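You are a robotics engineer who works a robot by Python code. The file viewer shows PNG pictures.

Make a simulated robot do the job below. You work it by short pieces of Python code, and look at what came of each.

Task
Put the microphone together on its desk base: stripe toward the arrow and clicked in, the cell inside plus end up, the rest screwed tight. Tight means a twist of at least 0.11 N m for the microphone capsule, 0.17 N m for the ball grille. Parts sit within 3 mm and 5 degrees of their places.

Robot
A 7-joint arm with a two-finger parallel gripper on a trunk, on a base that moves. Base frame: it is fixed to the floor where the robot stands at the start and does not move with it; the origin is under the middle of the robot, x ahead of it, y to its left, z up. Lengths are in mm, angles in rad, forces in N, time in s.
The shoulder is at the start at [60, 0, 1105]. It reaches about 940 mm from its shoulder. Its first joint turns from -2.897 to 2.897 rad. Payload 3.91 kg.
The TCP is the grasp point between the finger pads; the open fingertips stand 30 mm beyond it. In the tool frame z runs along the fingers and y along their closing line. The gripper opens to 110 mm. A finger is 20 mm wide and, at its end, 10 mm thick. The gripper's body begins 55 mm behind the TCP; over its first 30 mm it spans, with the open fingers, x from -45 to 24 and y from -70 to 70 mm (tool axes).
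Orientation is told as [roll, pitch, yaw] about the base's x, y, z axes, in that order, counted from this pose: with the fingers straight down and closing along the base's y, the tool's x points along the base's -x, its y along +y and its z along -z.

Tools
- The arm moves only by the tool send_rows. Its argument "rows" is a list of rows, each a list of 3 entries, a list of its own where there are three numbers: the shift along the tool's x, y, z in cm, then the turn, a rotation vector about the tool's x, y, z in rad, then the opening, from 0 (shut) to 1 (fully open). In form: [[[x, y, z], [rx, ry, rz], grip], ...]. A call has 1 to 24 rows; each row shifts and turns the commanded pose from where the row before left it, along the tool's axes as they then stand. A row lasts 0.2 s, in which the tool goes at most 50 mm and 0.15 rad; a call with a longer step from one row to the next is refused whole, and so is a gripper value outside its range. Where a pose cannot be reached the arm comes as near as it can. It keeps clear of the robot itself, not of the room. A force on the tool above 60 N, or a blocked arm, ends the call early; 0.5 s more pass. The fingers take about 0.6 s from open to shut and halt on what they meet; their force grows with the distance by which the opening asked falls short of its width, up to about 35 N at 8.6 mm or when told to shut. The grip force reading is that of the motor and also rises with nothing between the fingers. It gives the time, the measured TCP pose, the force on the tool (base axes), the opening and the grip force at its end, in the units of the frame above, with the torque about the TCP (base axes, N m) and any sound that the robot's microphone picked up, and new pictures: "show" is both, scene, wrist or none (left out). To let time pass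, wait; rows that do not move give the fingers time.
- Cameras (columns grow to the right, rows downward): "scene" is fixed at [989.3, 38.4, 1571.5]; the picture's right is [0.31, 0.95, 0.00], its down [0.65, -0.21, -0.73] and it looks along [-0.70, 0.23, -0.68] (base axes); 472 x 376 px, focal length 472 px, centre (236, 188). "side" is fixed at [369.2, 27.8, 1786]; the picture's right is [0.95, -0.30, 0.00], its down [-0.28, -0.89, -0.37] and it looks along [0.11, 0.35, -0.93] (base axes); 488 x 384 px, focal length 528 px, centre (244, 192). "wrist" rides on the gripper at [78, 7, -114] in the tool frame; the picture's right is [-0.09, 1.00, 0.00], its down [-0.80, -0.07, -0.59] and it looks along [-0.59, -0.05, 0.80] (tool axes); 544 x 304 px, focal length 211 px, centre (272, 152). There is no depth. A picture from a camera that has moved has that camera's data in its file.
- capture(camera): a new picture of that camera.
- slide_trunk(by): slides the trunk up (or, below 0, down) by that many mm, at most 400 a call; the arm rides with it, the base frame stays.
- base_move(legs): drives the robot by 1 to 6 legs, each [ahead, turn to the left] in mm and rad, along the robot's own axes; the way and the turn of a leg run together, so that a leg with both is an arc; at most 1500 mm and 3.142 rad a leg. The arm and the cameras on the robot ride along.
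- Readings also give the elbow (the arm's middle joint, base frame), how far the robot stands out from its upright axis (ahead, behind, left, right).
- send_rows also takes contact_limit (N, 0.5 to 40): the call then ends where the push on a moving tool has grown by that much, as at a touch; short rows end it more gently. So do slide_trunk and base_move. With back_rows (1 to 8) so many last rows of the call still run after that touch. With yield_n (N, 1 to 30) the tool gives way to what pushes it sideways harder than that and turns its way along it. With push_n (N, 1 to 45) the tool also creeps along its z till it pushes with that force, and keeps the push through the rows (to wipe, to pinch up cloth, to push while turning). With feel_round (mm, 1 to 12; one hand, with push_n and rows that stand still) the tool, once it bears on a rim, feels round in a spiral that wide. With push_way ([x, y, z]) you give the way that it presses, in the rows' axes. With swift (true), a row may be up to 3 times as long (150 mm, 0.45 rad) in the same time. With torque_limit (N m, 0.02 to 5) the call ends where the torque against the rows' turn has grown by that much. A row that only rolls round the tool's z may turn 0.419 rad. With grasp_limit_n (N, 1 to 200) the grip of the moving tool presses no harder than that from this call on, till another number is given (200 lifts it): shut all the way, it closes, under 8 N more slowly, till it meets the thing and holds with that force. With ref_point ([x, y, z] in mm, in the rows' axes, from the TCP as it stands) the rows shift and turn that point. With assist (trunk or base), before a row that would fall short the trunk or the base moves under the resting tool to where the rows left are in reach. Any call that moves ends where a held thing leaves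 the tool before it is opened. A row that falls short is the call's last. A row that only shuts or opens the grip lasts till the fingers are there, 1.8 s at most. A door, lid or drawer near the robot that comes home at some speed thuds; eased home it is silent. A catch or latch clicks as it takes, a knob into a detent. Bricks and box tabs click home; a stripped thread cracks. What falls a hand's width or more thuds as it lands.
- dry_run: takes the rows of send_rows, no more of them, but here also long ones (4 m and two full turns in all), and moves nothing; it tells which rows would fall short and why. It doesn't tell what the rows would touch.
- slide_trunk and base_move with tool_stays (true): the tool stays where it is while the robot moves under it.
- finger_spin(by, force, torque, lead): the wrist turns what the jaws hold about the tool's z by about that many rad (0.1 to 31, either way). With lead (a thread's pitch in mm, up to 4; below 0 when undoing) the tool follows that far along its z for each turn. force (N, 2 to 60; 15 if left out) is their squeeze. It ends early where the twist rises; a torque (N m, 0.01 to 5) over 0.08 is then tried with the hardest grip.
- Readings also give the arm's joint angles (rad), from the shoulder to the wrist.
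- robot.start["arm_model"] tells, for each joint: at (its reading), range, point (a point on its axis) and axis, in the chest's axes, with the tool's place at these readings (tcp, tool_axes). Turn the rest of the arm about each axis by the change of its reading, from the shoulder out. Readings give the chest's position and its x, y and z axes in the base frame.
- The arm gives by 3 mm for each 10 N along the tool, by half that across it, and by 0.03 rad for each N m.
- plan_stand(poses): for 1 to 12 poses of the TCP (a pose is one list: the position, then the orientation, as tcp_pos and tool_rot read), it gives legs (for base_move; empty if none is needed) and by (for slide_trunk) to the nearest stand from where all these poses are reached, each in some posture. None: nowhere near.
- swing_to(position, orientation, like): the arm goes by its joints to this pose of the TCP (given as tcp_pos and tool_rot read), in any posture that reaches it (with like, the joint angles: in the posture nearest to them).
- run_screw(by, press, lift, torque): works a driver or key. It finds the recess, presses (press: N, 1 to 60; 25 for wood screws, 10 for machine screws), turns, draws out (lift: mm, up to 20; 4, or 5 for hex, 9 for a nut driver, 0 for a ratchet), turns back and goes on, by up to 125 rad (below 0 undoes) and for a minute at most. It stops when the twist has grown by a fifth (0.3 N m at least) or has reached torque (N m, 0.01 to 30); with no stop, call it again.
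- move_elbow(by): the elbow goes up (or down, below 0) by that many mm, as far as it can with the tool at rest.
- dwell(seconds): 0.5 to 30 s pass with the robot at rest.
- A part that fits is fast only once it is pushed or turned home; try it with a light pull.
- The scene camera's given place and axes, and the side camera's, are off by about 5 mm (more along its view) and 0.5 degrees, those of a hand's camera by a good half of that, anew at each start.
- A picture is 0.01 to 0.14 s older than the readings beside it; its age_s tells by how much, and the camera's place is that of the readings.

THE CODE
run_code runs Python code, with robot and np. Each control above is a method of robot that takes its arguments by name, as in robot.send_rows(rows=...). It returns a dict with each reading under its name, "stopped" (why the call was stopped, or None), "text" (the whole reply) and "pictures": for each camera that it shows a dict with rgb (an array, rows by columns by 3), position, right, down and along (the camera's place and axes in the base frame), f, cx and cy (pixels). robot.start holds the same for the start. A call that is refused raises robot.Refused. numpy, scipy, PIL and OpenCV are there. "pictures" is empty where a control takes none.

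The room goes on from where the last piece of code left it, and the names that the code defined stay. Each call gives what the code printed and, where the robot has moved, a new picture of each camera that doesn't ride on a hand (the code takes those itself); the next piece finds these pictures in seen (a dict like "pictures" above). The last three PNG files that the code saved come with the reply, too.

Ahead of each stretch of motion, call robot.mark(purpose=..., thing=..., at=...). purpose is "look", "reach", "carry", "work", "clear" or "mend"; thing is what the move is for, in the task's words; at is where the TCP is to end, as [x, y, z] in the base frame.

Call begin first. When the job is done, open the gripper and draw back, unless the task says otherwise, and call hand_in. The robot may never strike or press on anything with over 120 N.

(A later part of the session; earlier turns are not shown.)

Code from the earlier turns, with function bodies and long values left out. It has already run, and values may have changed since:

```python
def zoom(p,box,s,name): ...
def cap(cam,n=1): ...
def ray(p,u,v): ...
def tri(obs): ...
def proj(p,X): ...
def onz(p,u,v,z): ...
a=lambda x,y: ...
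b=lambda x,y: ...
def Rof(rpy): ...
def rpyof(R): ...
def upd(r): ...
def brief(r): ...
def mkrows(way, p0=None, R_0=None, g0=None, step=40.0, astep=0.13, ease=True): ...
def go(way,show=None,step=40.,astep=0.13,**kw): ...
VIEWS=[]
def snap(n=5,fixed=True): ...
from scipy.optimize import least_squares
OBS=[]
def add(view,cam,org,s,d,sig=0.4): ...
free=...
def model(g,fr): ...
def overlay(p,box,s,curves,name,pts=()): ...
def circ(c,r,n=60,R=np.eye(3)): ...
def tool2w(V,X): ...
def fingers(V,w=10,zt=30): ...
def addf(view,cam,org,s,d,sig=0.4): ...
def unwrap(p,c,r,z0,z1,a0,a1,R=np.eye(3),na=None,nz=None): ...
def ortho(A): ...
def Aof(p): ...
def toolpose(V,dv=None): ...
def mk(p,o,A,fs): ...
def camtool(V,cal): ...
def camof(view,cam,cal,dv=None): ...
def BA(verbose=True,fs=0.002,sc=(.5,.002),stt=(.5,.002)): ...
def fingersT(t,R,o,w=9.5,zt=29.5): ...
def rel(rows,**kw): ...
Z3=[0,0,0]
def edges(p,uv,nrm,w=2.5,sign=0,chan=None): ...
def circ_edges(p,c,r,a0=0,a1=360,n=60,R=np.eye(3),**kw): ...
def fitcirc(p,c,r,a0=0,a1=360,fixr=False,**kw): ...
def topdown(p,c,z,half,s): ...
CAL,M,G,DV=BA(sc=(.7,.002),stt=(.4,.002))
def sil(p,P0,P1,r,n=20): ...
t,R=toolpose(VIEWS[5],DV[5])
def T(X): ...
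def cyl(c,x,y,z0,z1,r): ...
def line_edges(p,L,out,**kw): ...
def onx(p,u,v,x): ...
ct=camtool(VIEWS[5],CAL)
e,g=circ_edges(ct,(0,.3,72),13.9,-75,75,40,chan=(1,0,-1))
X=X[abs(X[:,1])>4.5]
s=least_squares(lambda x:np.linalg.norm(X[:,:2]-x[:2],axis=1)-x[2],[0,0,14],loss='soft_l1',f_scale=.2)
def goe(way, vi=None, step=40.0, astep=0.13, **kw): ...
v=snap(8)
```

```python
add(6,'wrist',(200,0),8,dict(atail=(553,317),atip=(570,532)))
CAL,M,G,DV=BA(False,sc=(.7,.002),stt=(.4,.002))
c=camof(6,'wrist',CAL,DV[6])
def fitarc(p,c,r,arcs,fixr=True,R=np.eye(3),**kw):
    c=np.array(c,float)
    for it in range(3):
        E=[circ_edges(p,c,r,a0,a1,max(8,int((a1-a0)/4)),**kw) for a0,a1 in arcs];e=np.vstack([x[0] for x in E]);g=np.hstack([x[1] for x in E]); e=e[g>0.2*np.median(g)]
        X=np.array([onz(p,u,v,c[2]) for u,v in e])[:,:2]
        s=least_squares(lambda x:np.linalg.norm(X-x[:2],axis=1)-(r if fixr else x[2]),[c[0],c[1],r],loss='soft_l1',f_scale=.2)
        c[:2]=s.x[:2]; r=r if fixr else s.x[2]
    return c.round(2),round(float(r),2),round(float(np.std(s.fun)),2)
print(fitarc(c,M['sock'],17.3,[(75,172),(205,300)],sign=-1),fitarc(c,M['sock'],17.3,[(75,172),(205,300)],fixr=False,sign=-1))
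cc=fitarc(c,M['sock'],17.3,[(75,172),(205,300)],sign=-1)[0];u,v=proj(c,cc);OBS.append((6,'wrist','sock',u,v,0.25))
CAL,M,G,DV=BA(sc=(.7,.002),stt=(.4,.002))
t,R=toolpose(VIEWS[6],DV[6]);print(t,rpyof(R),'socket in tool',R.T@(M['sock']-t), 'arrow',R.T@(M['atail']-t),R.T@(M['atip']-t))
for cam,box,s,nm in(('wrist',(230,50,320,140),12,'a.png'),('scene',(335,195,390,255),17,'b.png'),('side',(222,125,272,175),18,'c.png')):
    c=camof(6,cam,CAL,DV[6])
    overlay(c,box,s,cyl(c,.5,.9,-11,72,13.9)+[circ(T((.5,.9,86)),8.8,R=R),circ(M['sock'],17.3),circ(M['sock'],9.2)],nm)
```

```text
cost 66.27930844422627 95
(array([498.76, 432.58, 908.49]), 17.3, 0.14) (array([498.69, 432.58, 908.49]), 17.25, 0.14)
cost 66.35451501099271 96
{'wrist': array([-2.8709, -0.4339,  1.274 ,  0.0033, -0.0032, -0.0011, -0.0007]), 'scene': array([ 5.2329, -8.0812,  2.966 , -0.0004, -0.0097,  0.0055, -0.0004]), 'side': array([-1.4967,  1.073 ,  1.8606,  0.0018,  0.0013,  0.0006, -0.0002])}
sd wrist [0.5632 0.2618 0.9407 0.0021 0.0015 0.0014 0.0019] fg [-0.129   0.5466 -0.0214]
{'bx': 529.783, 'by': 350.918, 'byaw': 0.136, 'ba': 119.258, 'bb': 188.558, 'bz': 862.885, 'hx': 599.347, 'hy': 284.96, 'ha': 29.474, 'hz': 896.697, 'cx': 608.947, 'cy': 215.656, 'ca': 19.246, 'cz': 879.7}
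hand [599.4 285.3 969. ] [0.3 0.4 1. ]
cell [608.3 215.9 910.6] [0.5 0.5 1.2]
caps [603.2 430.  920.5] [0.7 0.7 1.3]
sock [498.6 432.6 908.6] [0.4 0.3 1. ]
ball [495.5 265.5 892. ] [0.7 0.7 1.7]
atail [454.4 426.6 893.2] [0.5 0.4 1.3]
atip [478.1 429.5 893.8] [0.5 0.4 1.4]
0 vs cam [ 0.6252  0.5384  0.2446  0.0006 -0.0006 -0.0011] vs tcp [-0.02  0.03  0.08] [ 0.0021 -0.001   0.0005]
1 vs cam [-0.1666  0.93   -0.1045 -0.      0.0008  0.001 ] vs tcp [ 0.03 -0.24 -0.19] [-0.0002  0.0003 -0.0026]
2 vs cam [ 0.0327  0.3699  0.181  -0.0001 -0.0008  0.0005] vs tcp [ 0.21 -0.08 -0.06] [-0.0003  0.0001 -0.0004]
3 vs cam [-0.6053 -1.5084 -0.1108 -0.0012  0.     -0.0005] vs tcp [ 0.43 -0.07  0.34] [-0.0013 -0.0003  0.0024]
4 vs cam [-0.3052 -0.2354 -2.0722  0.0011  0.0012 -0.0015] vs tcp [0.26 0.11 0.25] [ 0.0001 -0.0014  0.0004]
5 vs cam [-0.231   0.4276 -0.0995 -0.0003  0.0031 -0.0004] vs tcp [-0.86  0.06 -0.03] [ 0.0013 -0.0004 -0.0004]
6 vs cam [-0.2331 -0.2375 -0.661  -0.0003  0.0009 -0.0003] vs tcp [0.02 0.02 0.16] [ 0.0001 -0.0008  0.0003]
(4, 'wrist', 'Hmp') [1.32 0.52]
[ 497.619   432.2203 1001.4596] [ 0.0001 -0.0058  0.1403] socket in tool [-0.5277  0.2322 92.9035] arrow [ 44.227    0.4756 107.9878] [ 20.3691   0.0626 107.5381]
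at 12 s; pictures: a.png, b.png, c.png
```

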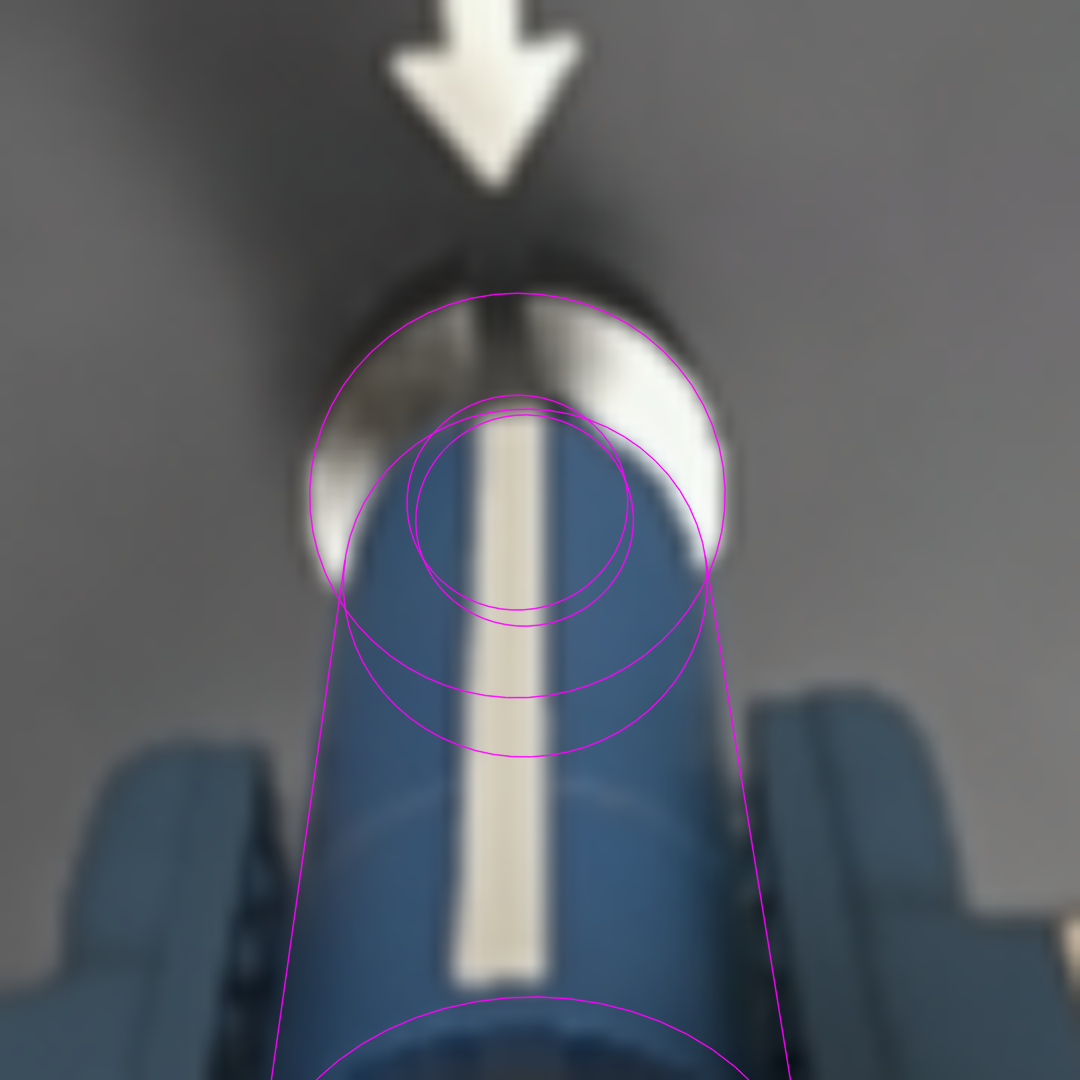

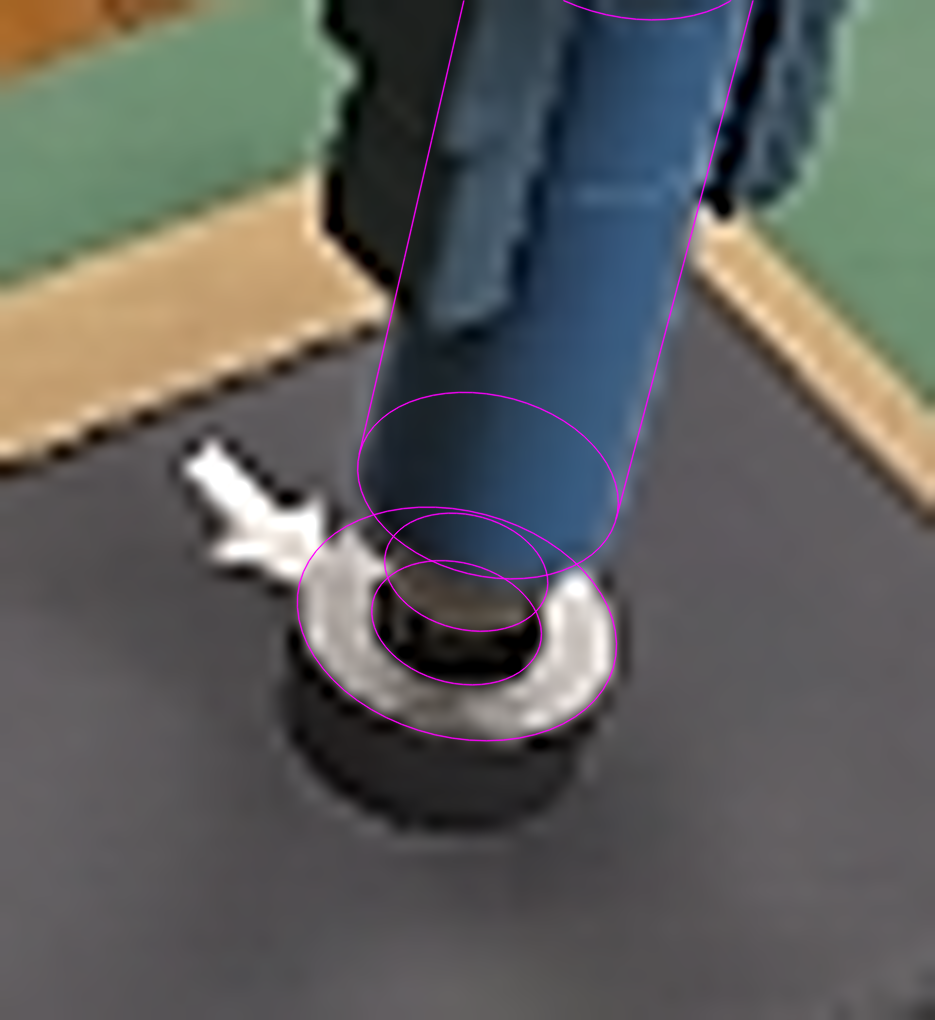

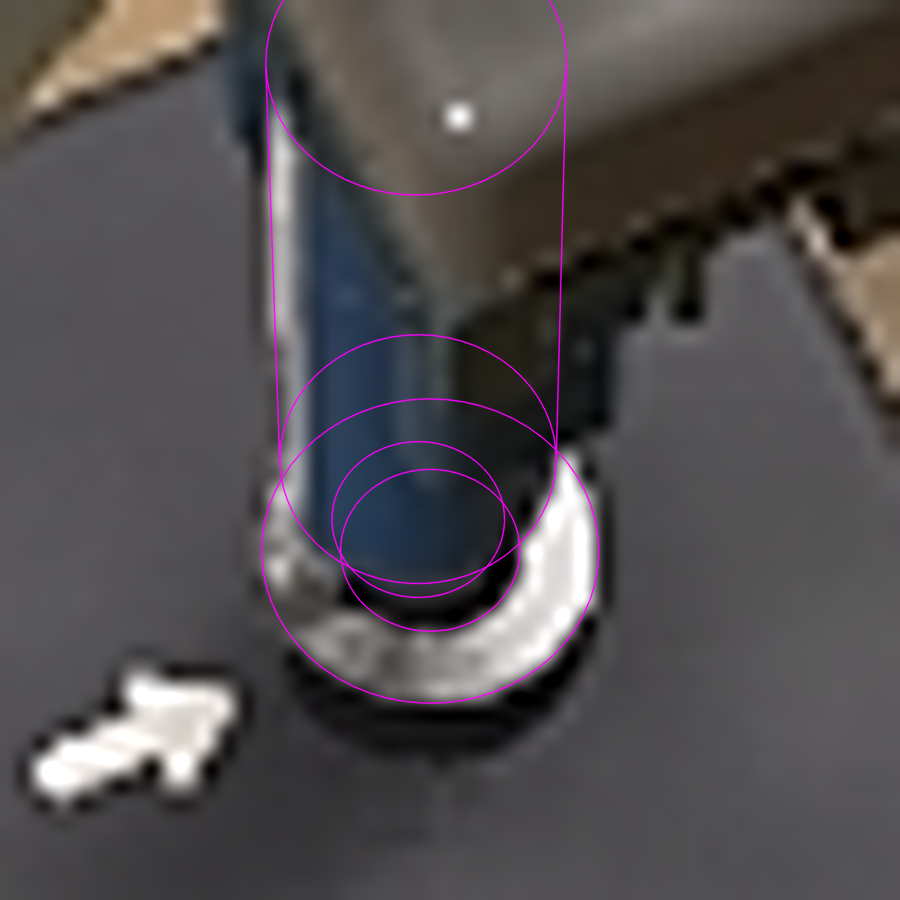

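```python
robot.mark(purpose='work',thing='microphone handle',at=[499,432,980])
r=rel([[[-0.13,-0.055,0.3],[0,0.005,-0.004],0]]+[[[0,0,0.25],Z3,0]]*8,contact_limit=6)
v=snap(6)
zoom(v['wrist'],(200,20,350,150),8,'a.png')
zoom(v['scene'],(330,190,400,260),14,'b.png')
```

```text
{'time_s': 14.1, 'tcp_pos': [498.8, 431.5, 987.6], 'tool_rot': [-0.001, -0.005, 0.148], 'force': [0.6, -1.0, -1.2], 'moment': [-0.07, -0.02, 0.09], 'opening': 27.8, 'grip_force': 35.1, 'stopped': "stopped in row 8: the force on the tool changed by as much as was asked; the commanded pose now lies on the row's line, as far along as the tool got"}
    joint angles: [-0.649, 0.805, 0.218, 1.332, -0.188, 1.023, 0.749]
    joints allow a turn about the tool's z of: [2.967, -4.189]
    stopped in row 8: the force on the tool changed by as much as was asked; the commanded pose now lies on the row's line, as far along as the tool got
view 7
at 14 s; pictures: scene, side, a.png, b.png
```

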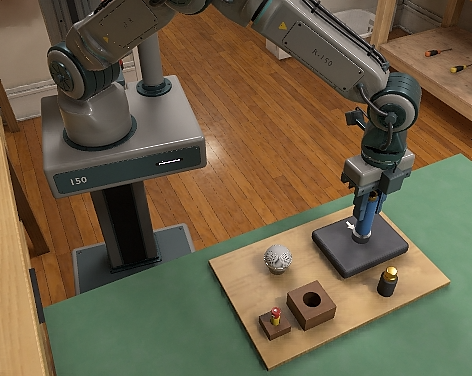

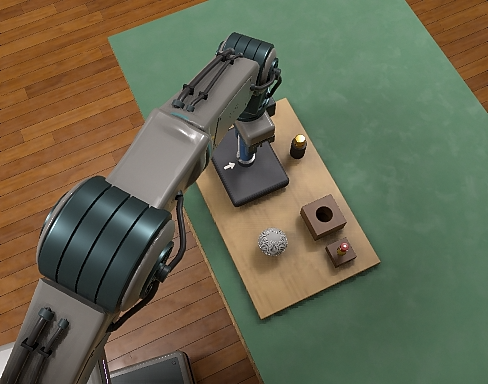

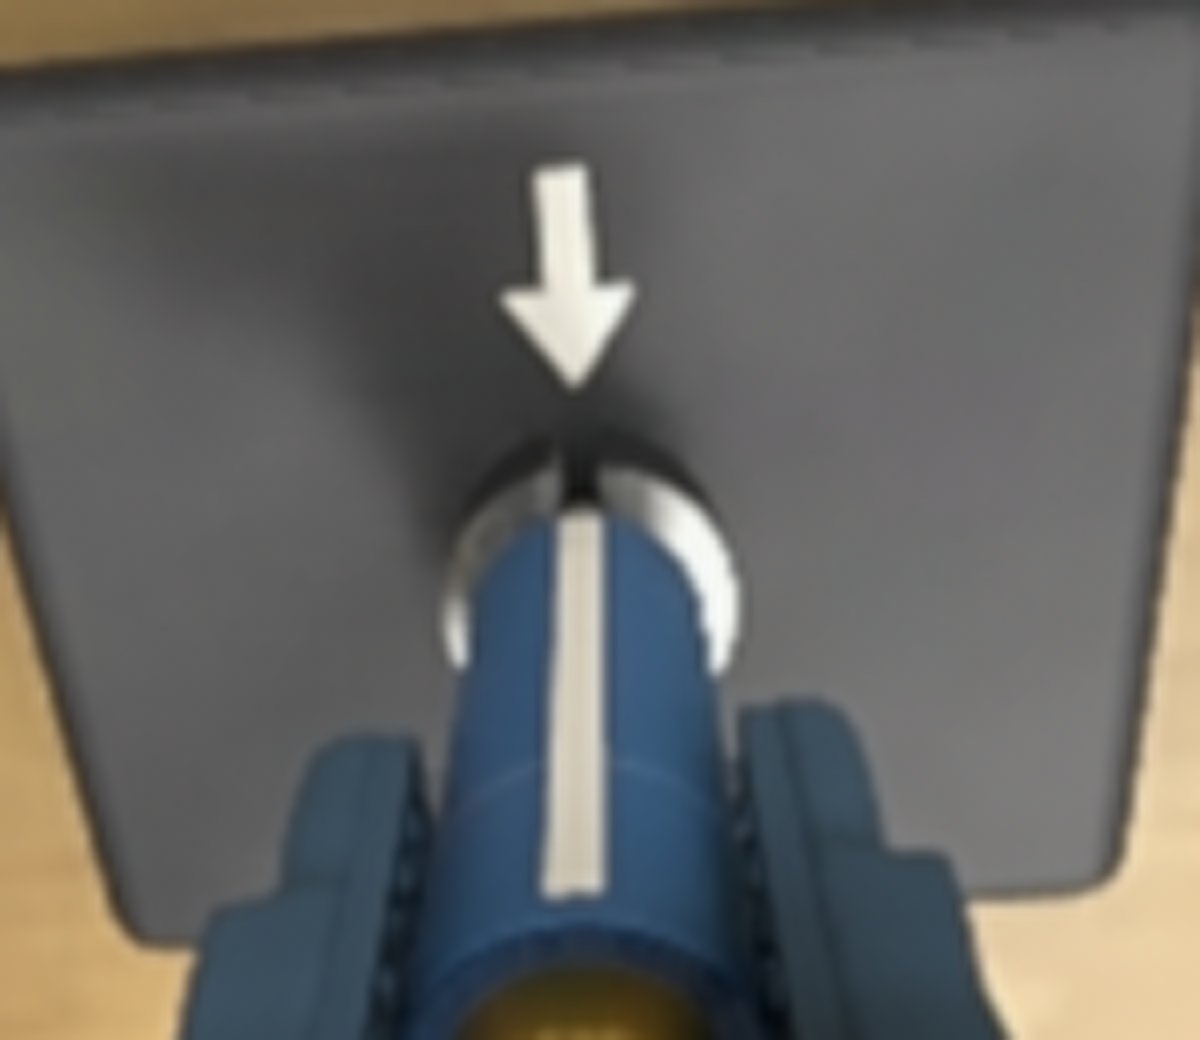

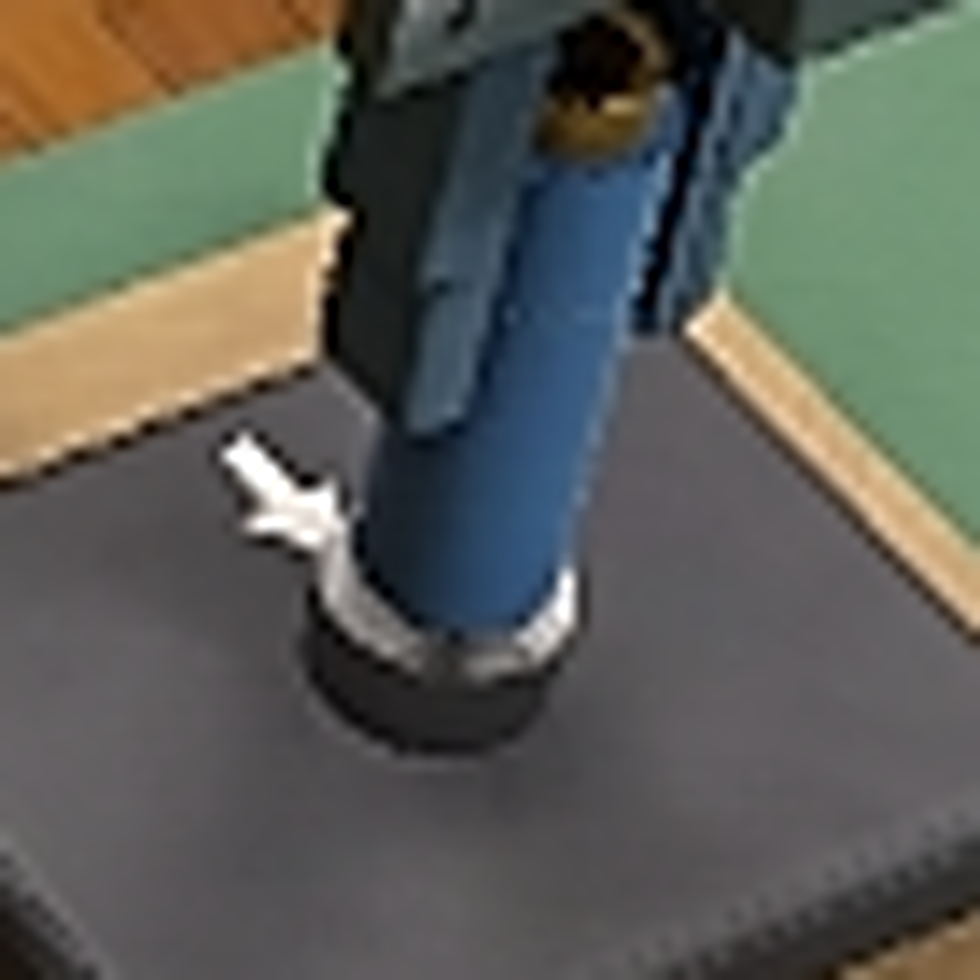

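```python
r=rel([[[0,0,0.2],Z3,0]]*8,contact_limit=25)
v=snap(6)
zoom(v['wrist'],(200,20,350,150),8,'a.png')
zoom(v['scene'],(330,190,400,260),14,'b.png')
```

```text
{'time_s': 16.1, 'tcp_pos': [498.2, 431.0, 981.3], 'tool_rot': [0.004, -0.006, 0.148], 'force': [0.6, 0.8, 19.2], 'moment': [-0.04, 0.02, 0.09], 'opening': 27.8, 'grip_force': 35.4, 'stopped': None}
    joint angles: [-0.648, 0.813, 0.216, 1.333, -0.187, 1.009, 0.752]
    joints allow a turn about the tool's z of: [2.967, -4.189]
    heard: snap
view 8
at 16 s; pictures: scene, side, a.png, b.png
```

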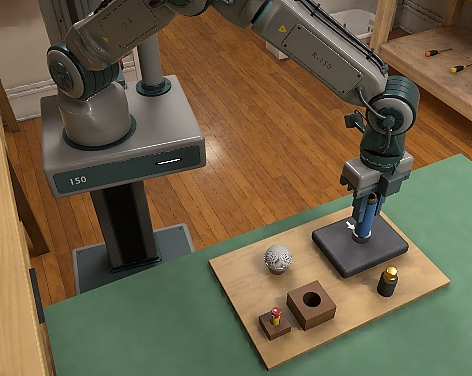

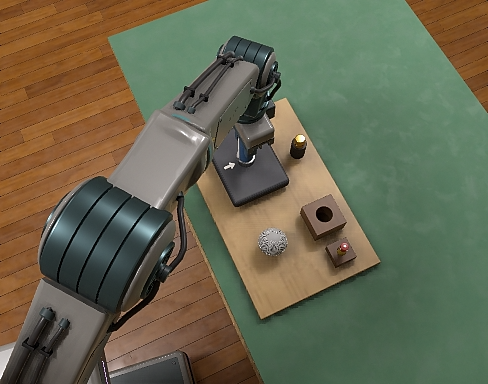

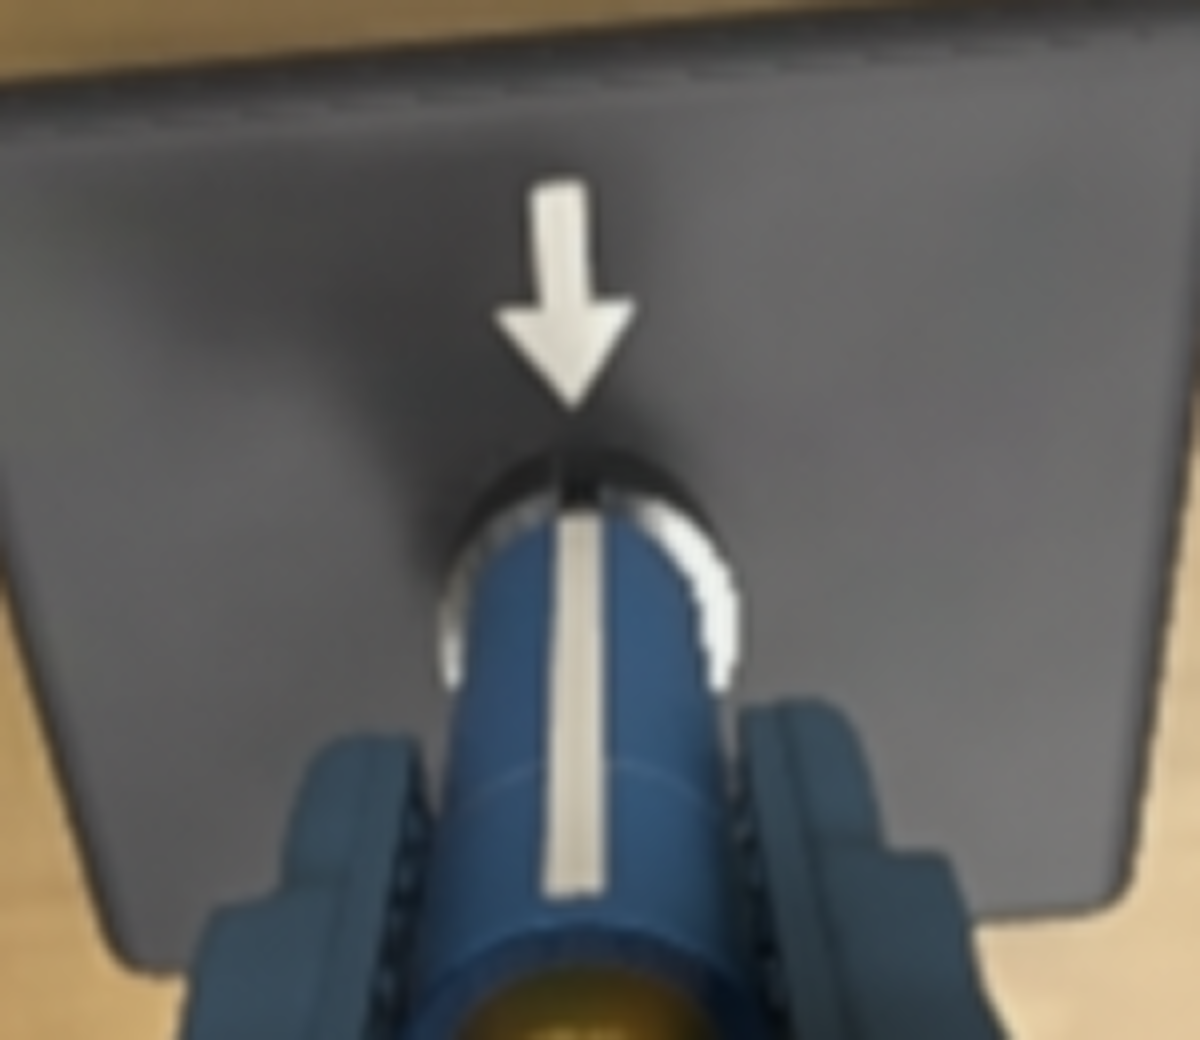

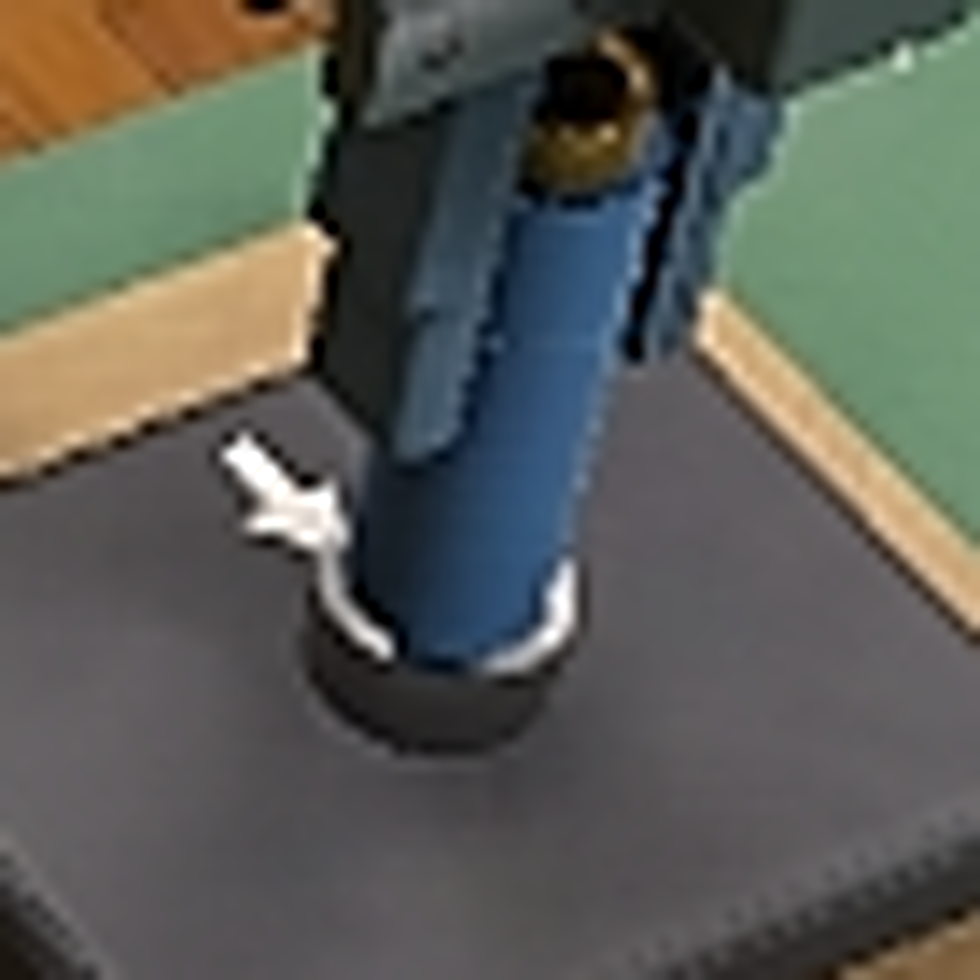

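```python
r=rel([[[0,0,-0.35],Z3,0],[[0,0,-0.3],Z3,0],[[0,0,-0.2],Z3,0],[[0,0,-0.1],Z3,0],[Z3,Z3,0],[Z3,Z3,0],[Z3,Z3,0]])
```

```text
{'time_s': 17.5, 'tcp_pos': [498.3, 431.2, 981.2], 'tool_rot': [0.002, -0.005, 0.148], 'force': [0.8, 2.1, -1.8], 'moment': [0.03, -0.13, 0.07], 'opening': 27.8, 'grip_force': 34.9, 'stopped': None}
    mean force: [0.73, 1.61, -1.95]
    joint angles: [-0.648, 0.808, 0.216, 1.34, -0.185, 1.009, 0.75]
    joints allow a turn about the tool's z of: [2.967, -4.189]
at 18 s; pictures: scene, side
```

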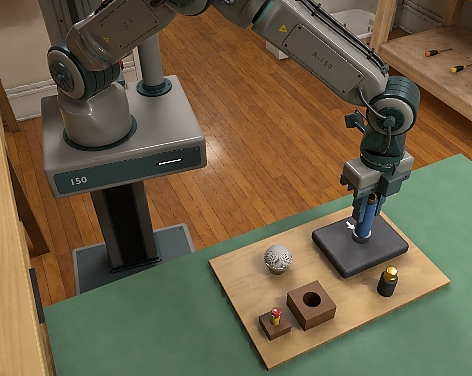

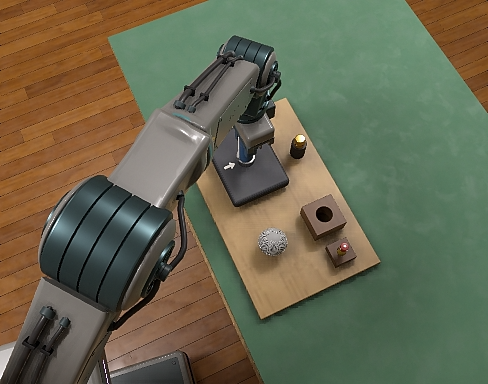

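```python
r=rel([[[0,0,-0.1],Z3,0],[[0,0,-0.1],Z3,0],[Z3,Z3,0],[Z3,Z3,0],[Z3,Z3,0]])
v=snap(6)
zoom(v['wrist'],(200,20,350,150),8,'a.png')
```

```text
{'time_s': 18.6, 'tcp_pos': [498.4, 431.2, 981.2], 'tool_rot': [0.002, -0.002, 0.145], 'force': [-0.1, 1.8, -5.4], 'moment': [0.1, -0.07, 0.09], 'opening': 27.8, 'grip_force': 35.0, 'stopped': None}
    mean force: [0.25, 1.68, -4.86]
    joint angles: [-0.648, 0.808, 0.216, 1.339, -0.185, 1.009, 0.75]
    joints allow a turn about the tool's z of: [2.967, -4.189]
view 9
at 19 s; pictures: scene, side, a.png
```

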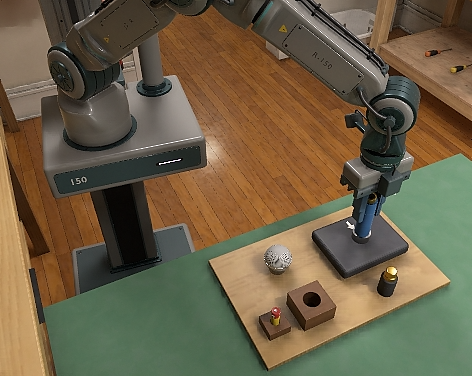

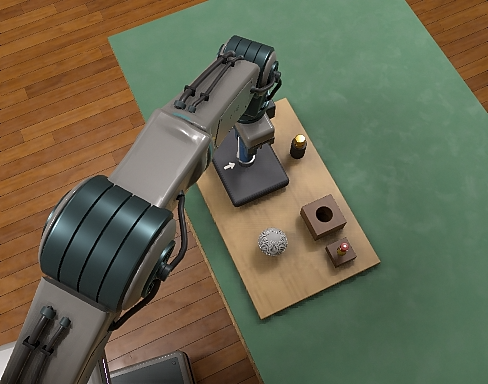

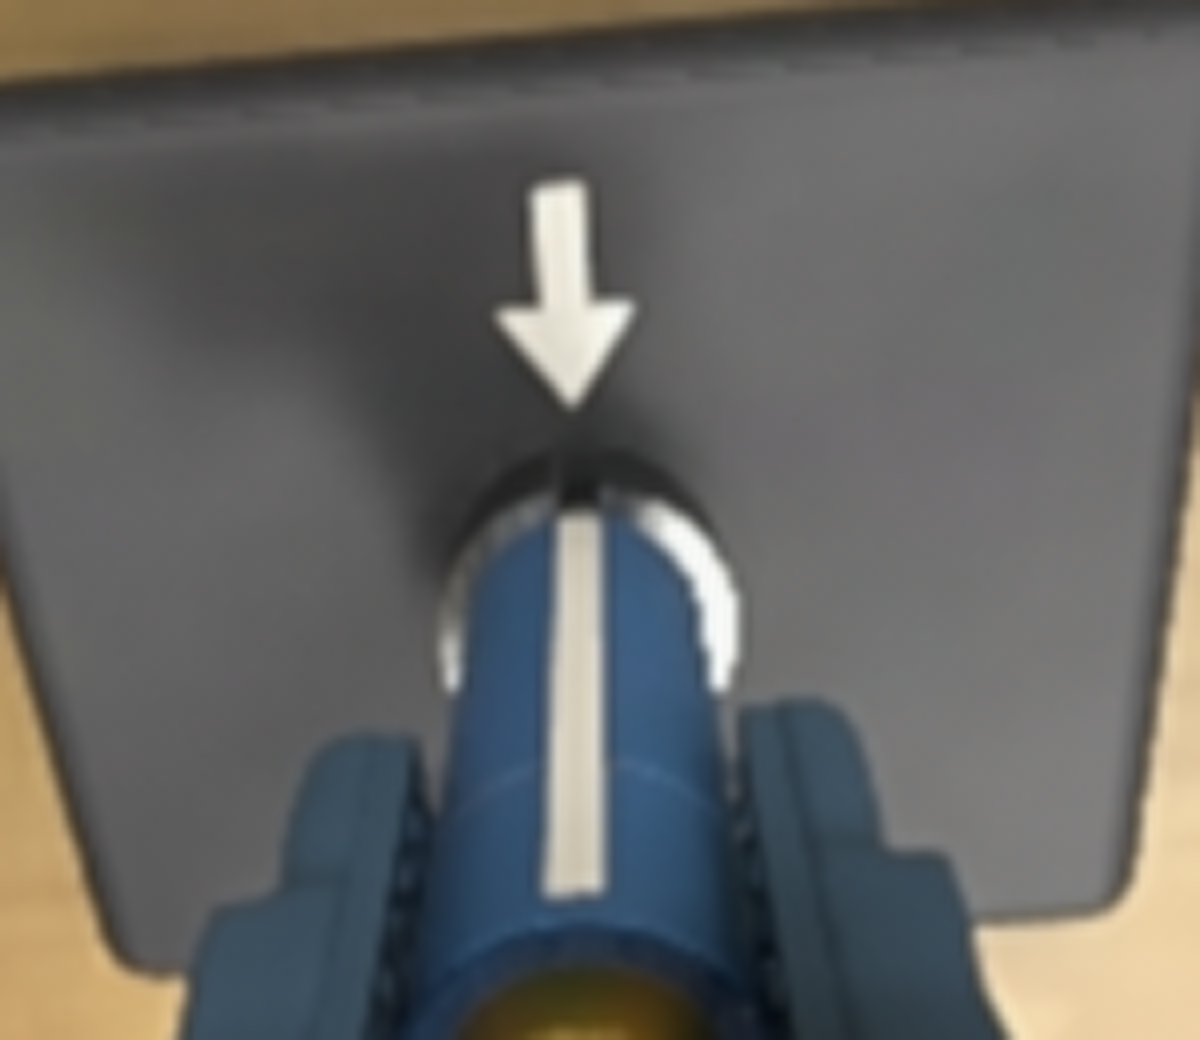

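```python
robot.mark(purpose='clear',thing='microphone handle',at=[498,431,1045])
r=rel([[[0,0,0.15],Z3,0.36],[Z3,Z3,0.40],[[0,0,-1.5],Z3,0.40],[[0,0,-2.5],Z3,0.40],[[0,0,-2.2],Z3,0.40]])
v=snap(8)
zoom(v['wrist'],(200,20,350,150),8,'a.png')
robot.mark(purpose='reach',thing='cell',at=[608,216,929])
r=go([((520,390,1045),(0,0,0.14),0.38),((600,232,975),(0,0,0.14),0.32),((608.3,215.9,952),(0,0,0.14),0.3,15)])
v=snap(8)
zoom(v['wrist'],(200,30,400,170),6,'b.png')
```

```text
{'time_s': 20.0, 'tcp_pos': [496.6, 429.5, 1044.9], 'tool_rot': [0.002, -0.004, 0.145], 'force': [-0.3, 0.5, -0.5], 'moment': [-0.02, -0.01, -0.02], 'opening': 43.6, 'grip_force': 0.1, 'stopped': None}
    joint angles: [-0.644, 0.733, 0.225, 1.29, -0.166, 1.133, 0.737]
    joints allow a turn about the tool's z of: [2.793, -4.189]
view 10
{'time_s': 22.4, 'tcp_pos': [610.6, 215.6, 950.0], 'tool_rot': [0.0, 0.003, 0.143], 'force': [0.4, -0.1, -0.5], 'moment': [-0.03, -0.01, 0.02], 'opening': 32.7, 'grip_force': 0.0, 'stopped': None}
    joint angles: [-0.258, 0.792, 0.18, 1.468, -0.162, 0.899, 0.344]
    joints allow a turn about the tool's z of: [3.316, -3.84]
view 11
at 22 s; pictures: scene, side, a.png, b.png
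```

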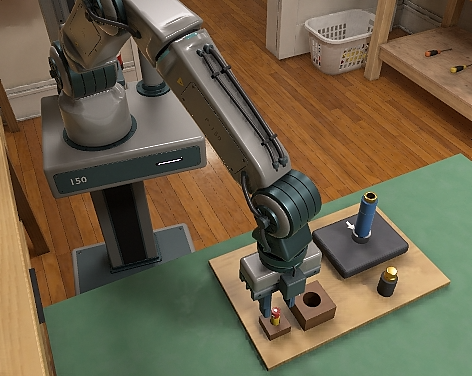

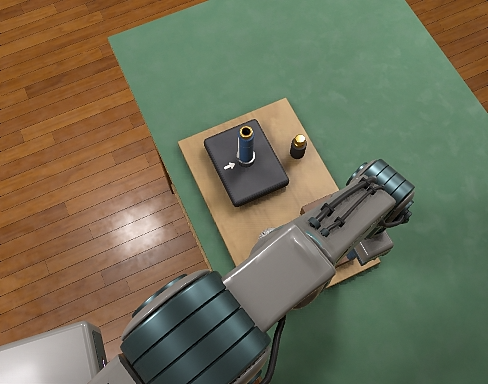

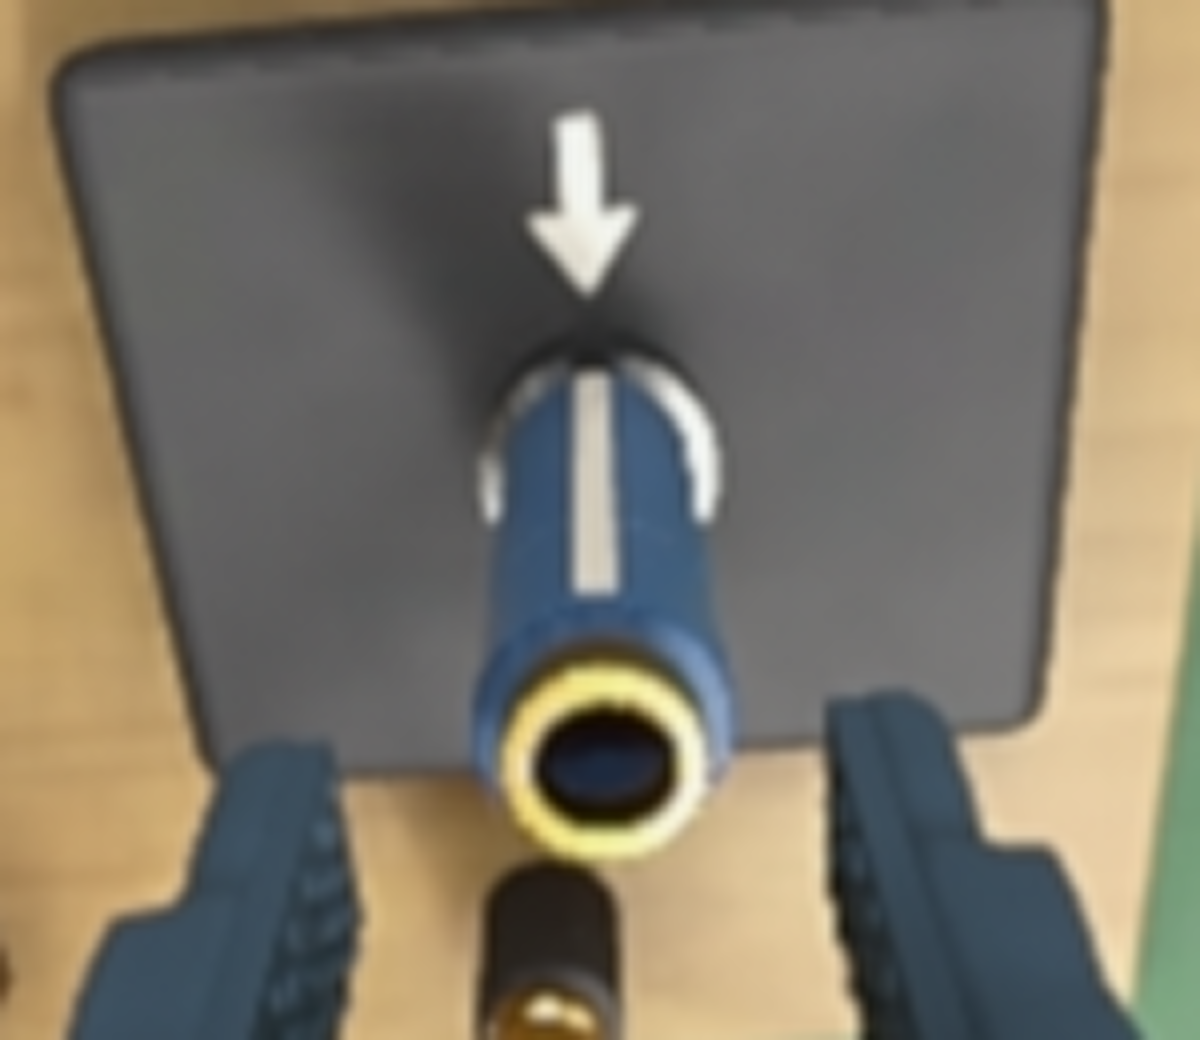

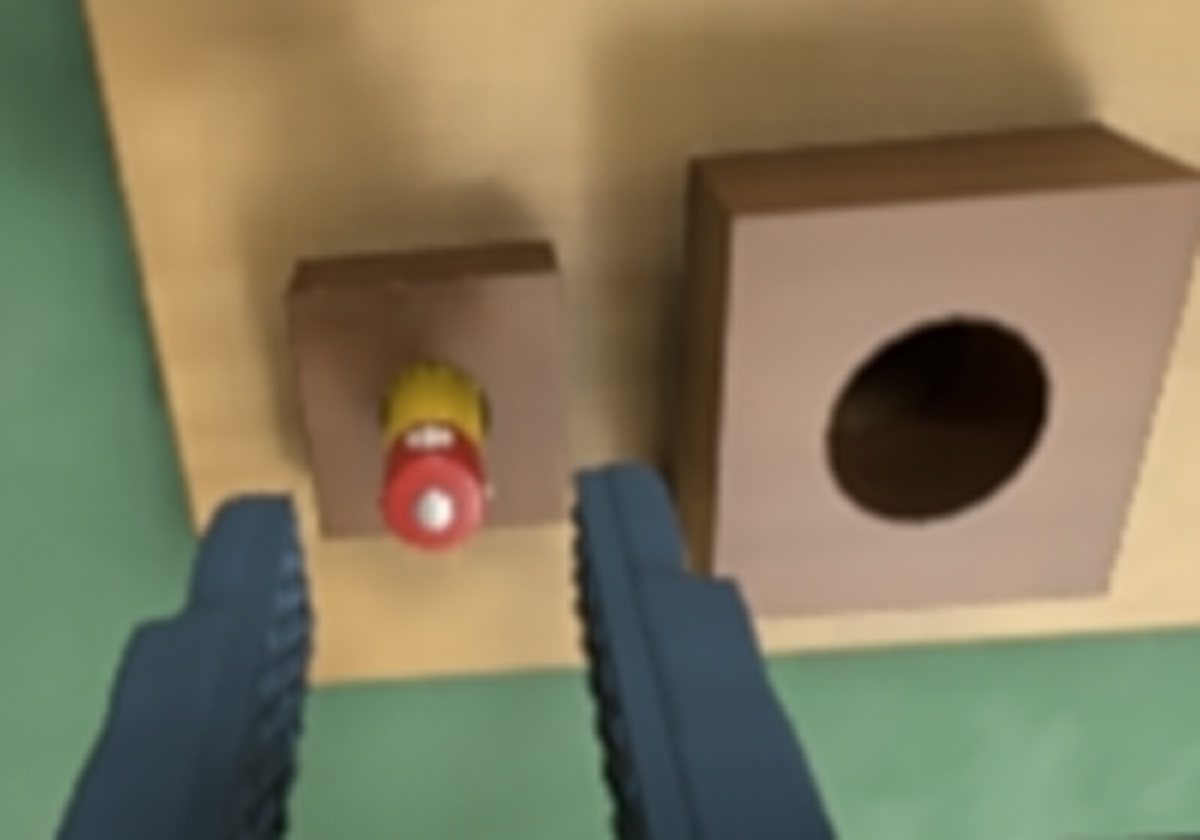

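```python
add(11,'wrist',(200,30),6,dict(cmm=(297,260),cmp=(551,240),Cmm=(288,294),Cpm=(324,539),hmm=(692,159),Hmm=(732,215),hmp=(1100,122),Hpp=(1109,594),cell=(433,502)))
add(10,'wrist',(200,20),8,dict(atail=(574,113),atip=(589,302),neck=(605,762)))
free['neck']=(498.5,432.5,1001.5)
for cam in('scene','side'):
    c=camof(11,cam,CAL); cc=fitarc(c,free['neck'],8,[(0,360)],fixr=False,sign=1); print(cam,cc)
    u,v=proj(c,cc[0]);OBS.append((11,cam,'neck',u,v,0.35))
c=camof(10,'wrist',CAL); print(fitarc(c,free['neck'],8,[(0,360)],fixr=False,sign=1),fitarc(c,free['neck'],11,[(0,360)],fixr=False,chan=(-1,-1,1)))
CAL,M,G,DV=BA(sc=(.7,.002),stt=(.4,.002))
c=camof(11,'wrist',CAL,DV[11]); print(fitarc(c,M['cell'],7,[(-90,100)],fixr=False,chan=(0,1,0)))
t,R=toolpose(VIEWS[11],DV[11]);print(t,rpyof(R),'cell in tool',R.T@(M['cell']-t))
ce=M['cell']
overlay(c,(245,75,300,135),18,[circ(ce,7),circ((ce[0],ce[1],G['cz']),7),circ(ce+(0,0,1.5),2.5)],'a.png')
c=camof(11,'scene',CAL)
overlay(c,(340,180,400,250),15,[circ(M['neck'],10.8),circ(M['neck'],8),circ(M['sock'],17.3)],'b.png')
c=camof(0,'scene',CAL)
overlay(c,(255,298,295,345),22,[circ(ce,7),circ((ce[0],ce[1],G['cz']),7)],'c.png')
```

```text
scene (array([ 498.67,  432.33, 1001.5 ]), 7.4, 0.46)
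side (array([ 498.51,  432.3 , 1001.5 ]), 7.55, 0.3)
(array([ 499.86,  432.13, 1001.5 ]), 7.24, 0.16) (array([ 499.67,  431.95, 1001.5 ]), 10.6, 0.26)
cost 81.93302349702812 110
{'wrist': array([-3.026 , -0.3555,  1.3702,  0.0038, -0.0036, -0.0011, -0.0008]), 'scene': array([ 5.3812, -8.1167,  3.7275, -0.0011, -0.01  ,  0.0058, -0.0004]), 'side': array([-1.5546,  0.7489,  2.0415,  0.0018,  0.0013,  0.001 , -0.0002])}
sd wrist [0.5001 0.2518 0.9167 0.0018 0.0014 0.0013 0.0019] fg [-0.1397  0.5225 -0.0136]
{'bx': 529.828, 'by': 350.742, 'byaw': 0.136, 'ba': 119.357, 'bb': 188.655, 'bz': 862.504, 'hx': 599.483, 'hy': 284.732, 'ha': 29.528, 'hz': 896.306, 'cx': 608.905, 'cy': 215.449, 'ca': 19.432, 'cz': 879.239}
hand [599.5 285.1 968.8] [0.3 0.4 1. ]
cell [608.5 215.5 910.3] [0.4 0.4 1.1]
caps [603.3 429.9 920.2] [0.6 0.7 1.3]
sock [498.7 432.5 908.2] [0.4 0.3 1. ]
ball [495.5 265.3 891.7] [0.7 0.7 1.6]
atail [454.4 426.5 892.9] [0.4 0.4 1.2]
atip [478.2 429.6 893.3] [0.5 0.4 1.4]
neck [ 498.6  432.1 1001.1] [0.5 0.4 1.1]
0 vs cam [ 0.623   0.5168  0.25    0.0006 -0.0007 -0.0011] vs tcp [-0.03  0.01  0.09] [ 0.0021 -0.0011  0.0006]
1 vs cam [-0.1799  0.8168 -0.0931 -0.0001  0.0009  0.0009] vs tcp [ 0.02 -0.36 -0.18] [-0.0003  0.0003 -0.0027]
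2 vs cam [ 0.1255  0.2822  0.2047 -0.0002 -0.0009  0.0004] vs tcp [ 0.3  -0.16 -0.03] [-0.0002 -0.0001 -0.0005]
3 vs cam [-0.581  -1.5907 -0.1017 -0.0012 -0.0001 -0.0005] vs tcp [ 0.45 -0.15  0.35] [-0.0012 -0.0004  0.0024]
4 vs cam [-0.2957 -0.2968 -2.0463  0.0011  0.0011 -0.0016] vs tcp [0.27 0.05 0.28] [ 0.0001 -0.0014  0.0004]
5 vs cam [-0.2168  0.3778 -0.1084 -0.0004  0.0031 -0.0004] vs tcp [-0.84  0.01 -0.04] [ 0.0012 -0.0004 -0.0004]
6 vs cam [-0.2473 -0.2763 -0.6637 -0.0004  0.0009 -0.0002] vs tcp [ 0.   -0.02  0.16] [-0.     -0.0007  0.0003]
7 vs cam [-0.1546 -0.4718 -0.2111  0.0004  0.0012 -0.0015] vs tcp [0.05 0.15 0.07] [-0.0006 -0.0011  0.0015]
8 vs cam [-0.131  -0.1913  0.0576  0.0007 -0.0001  0.001 ] vs tcp [ 0.04  0.06 -0.02] [-0.0006  0.0002 -0.001 ]
9 vs cam [ 0.2418 -1.1905 -0.1875  0.0002  0.     -0.0014] vs tcp [-0.08  0.32  0.06] [-0.0002 -0.      0.0014]
10 vs cam [-1.1881  0.0195  0.7397  0.0005 -0.0002 -0.0009] vs tcp [ 0.36  0.12 -0.2 ] [-0.0003  0.0003  0.0008]
11 vs cam [ 0.5668  0.1104 -1.9027 -0.0002  0.0019 -0.0004] vs tcp [-0.34  0.43  0.29] [ 0.0003 -0.0011  0.0006]
(0, 'scene', 'Cpp') [ 0.14 -1.  ]
(0, 'side', 'Hmm') [0.96 1.  ]
(4, 'wrist', 'Hmp') [1.29 0.52]
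(array([608.54, 215.44, 910.34]), 7.08, 0.59)
[610.2561 216.0256 950.294 ] [0.0003 0.0019 0.1436] cell in tool [ 1.7481 -0.2599 39.9603]
at 22 s; pictures: a.png, b.png, c.png
```

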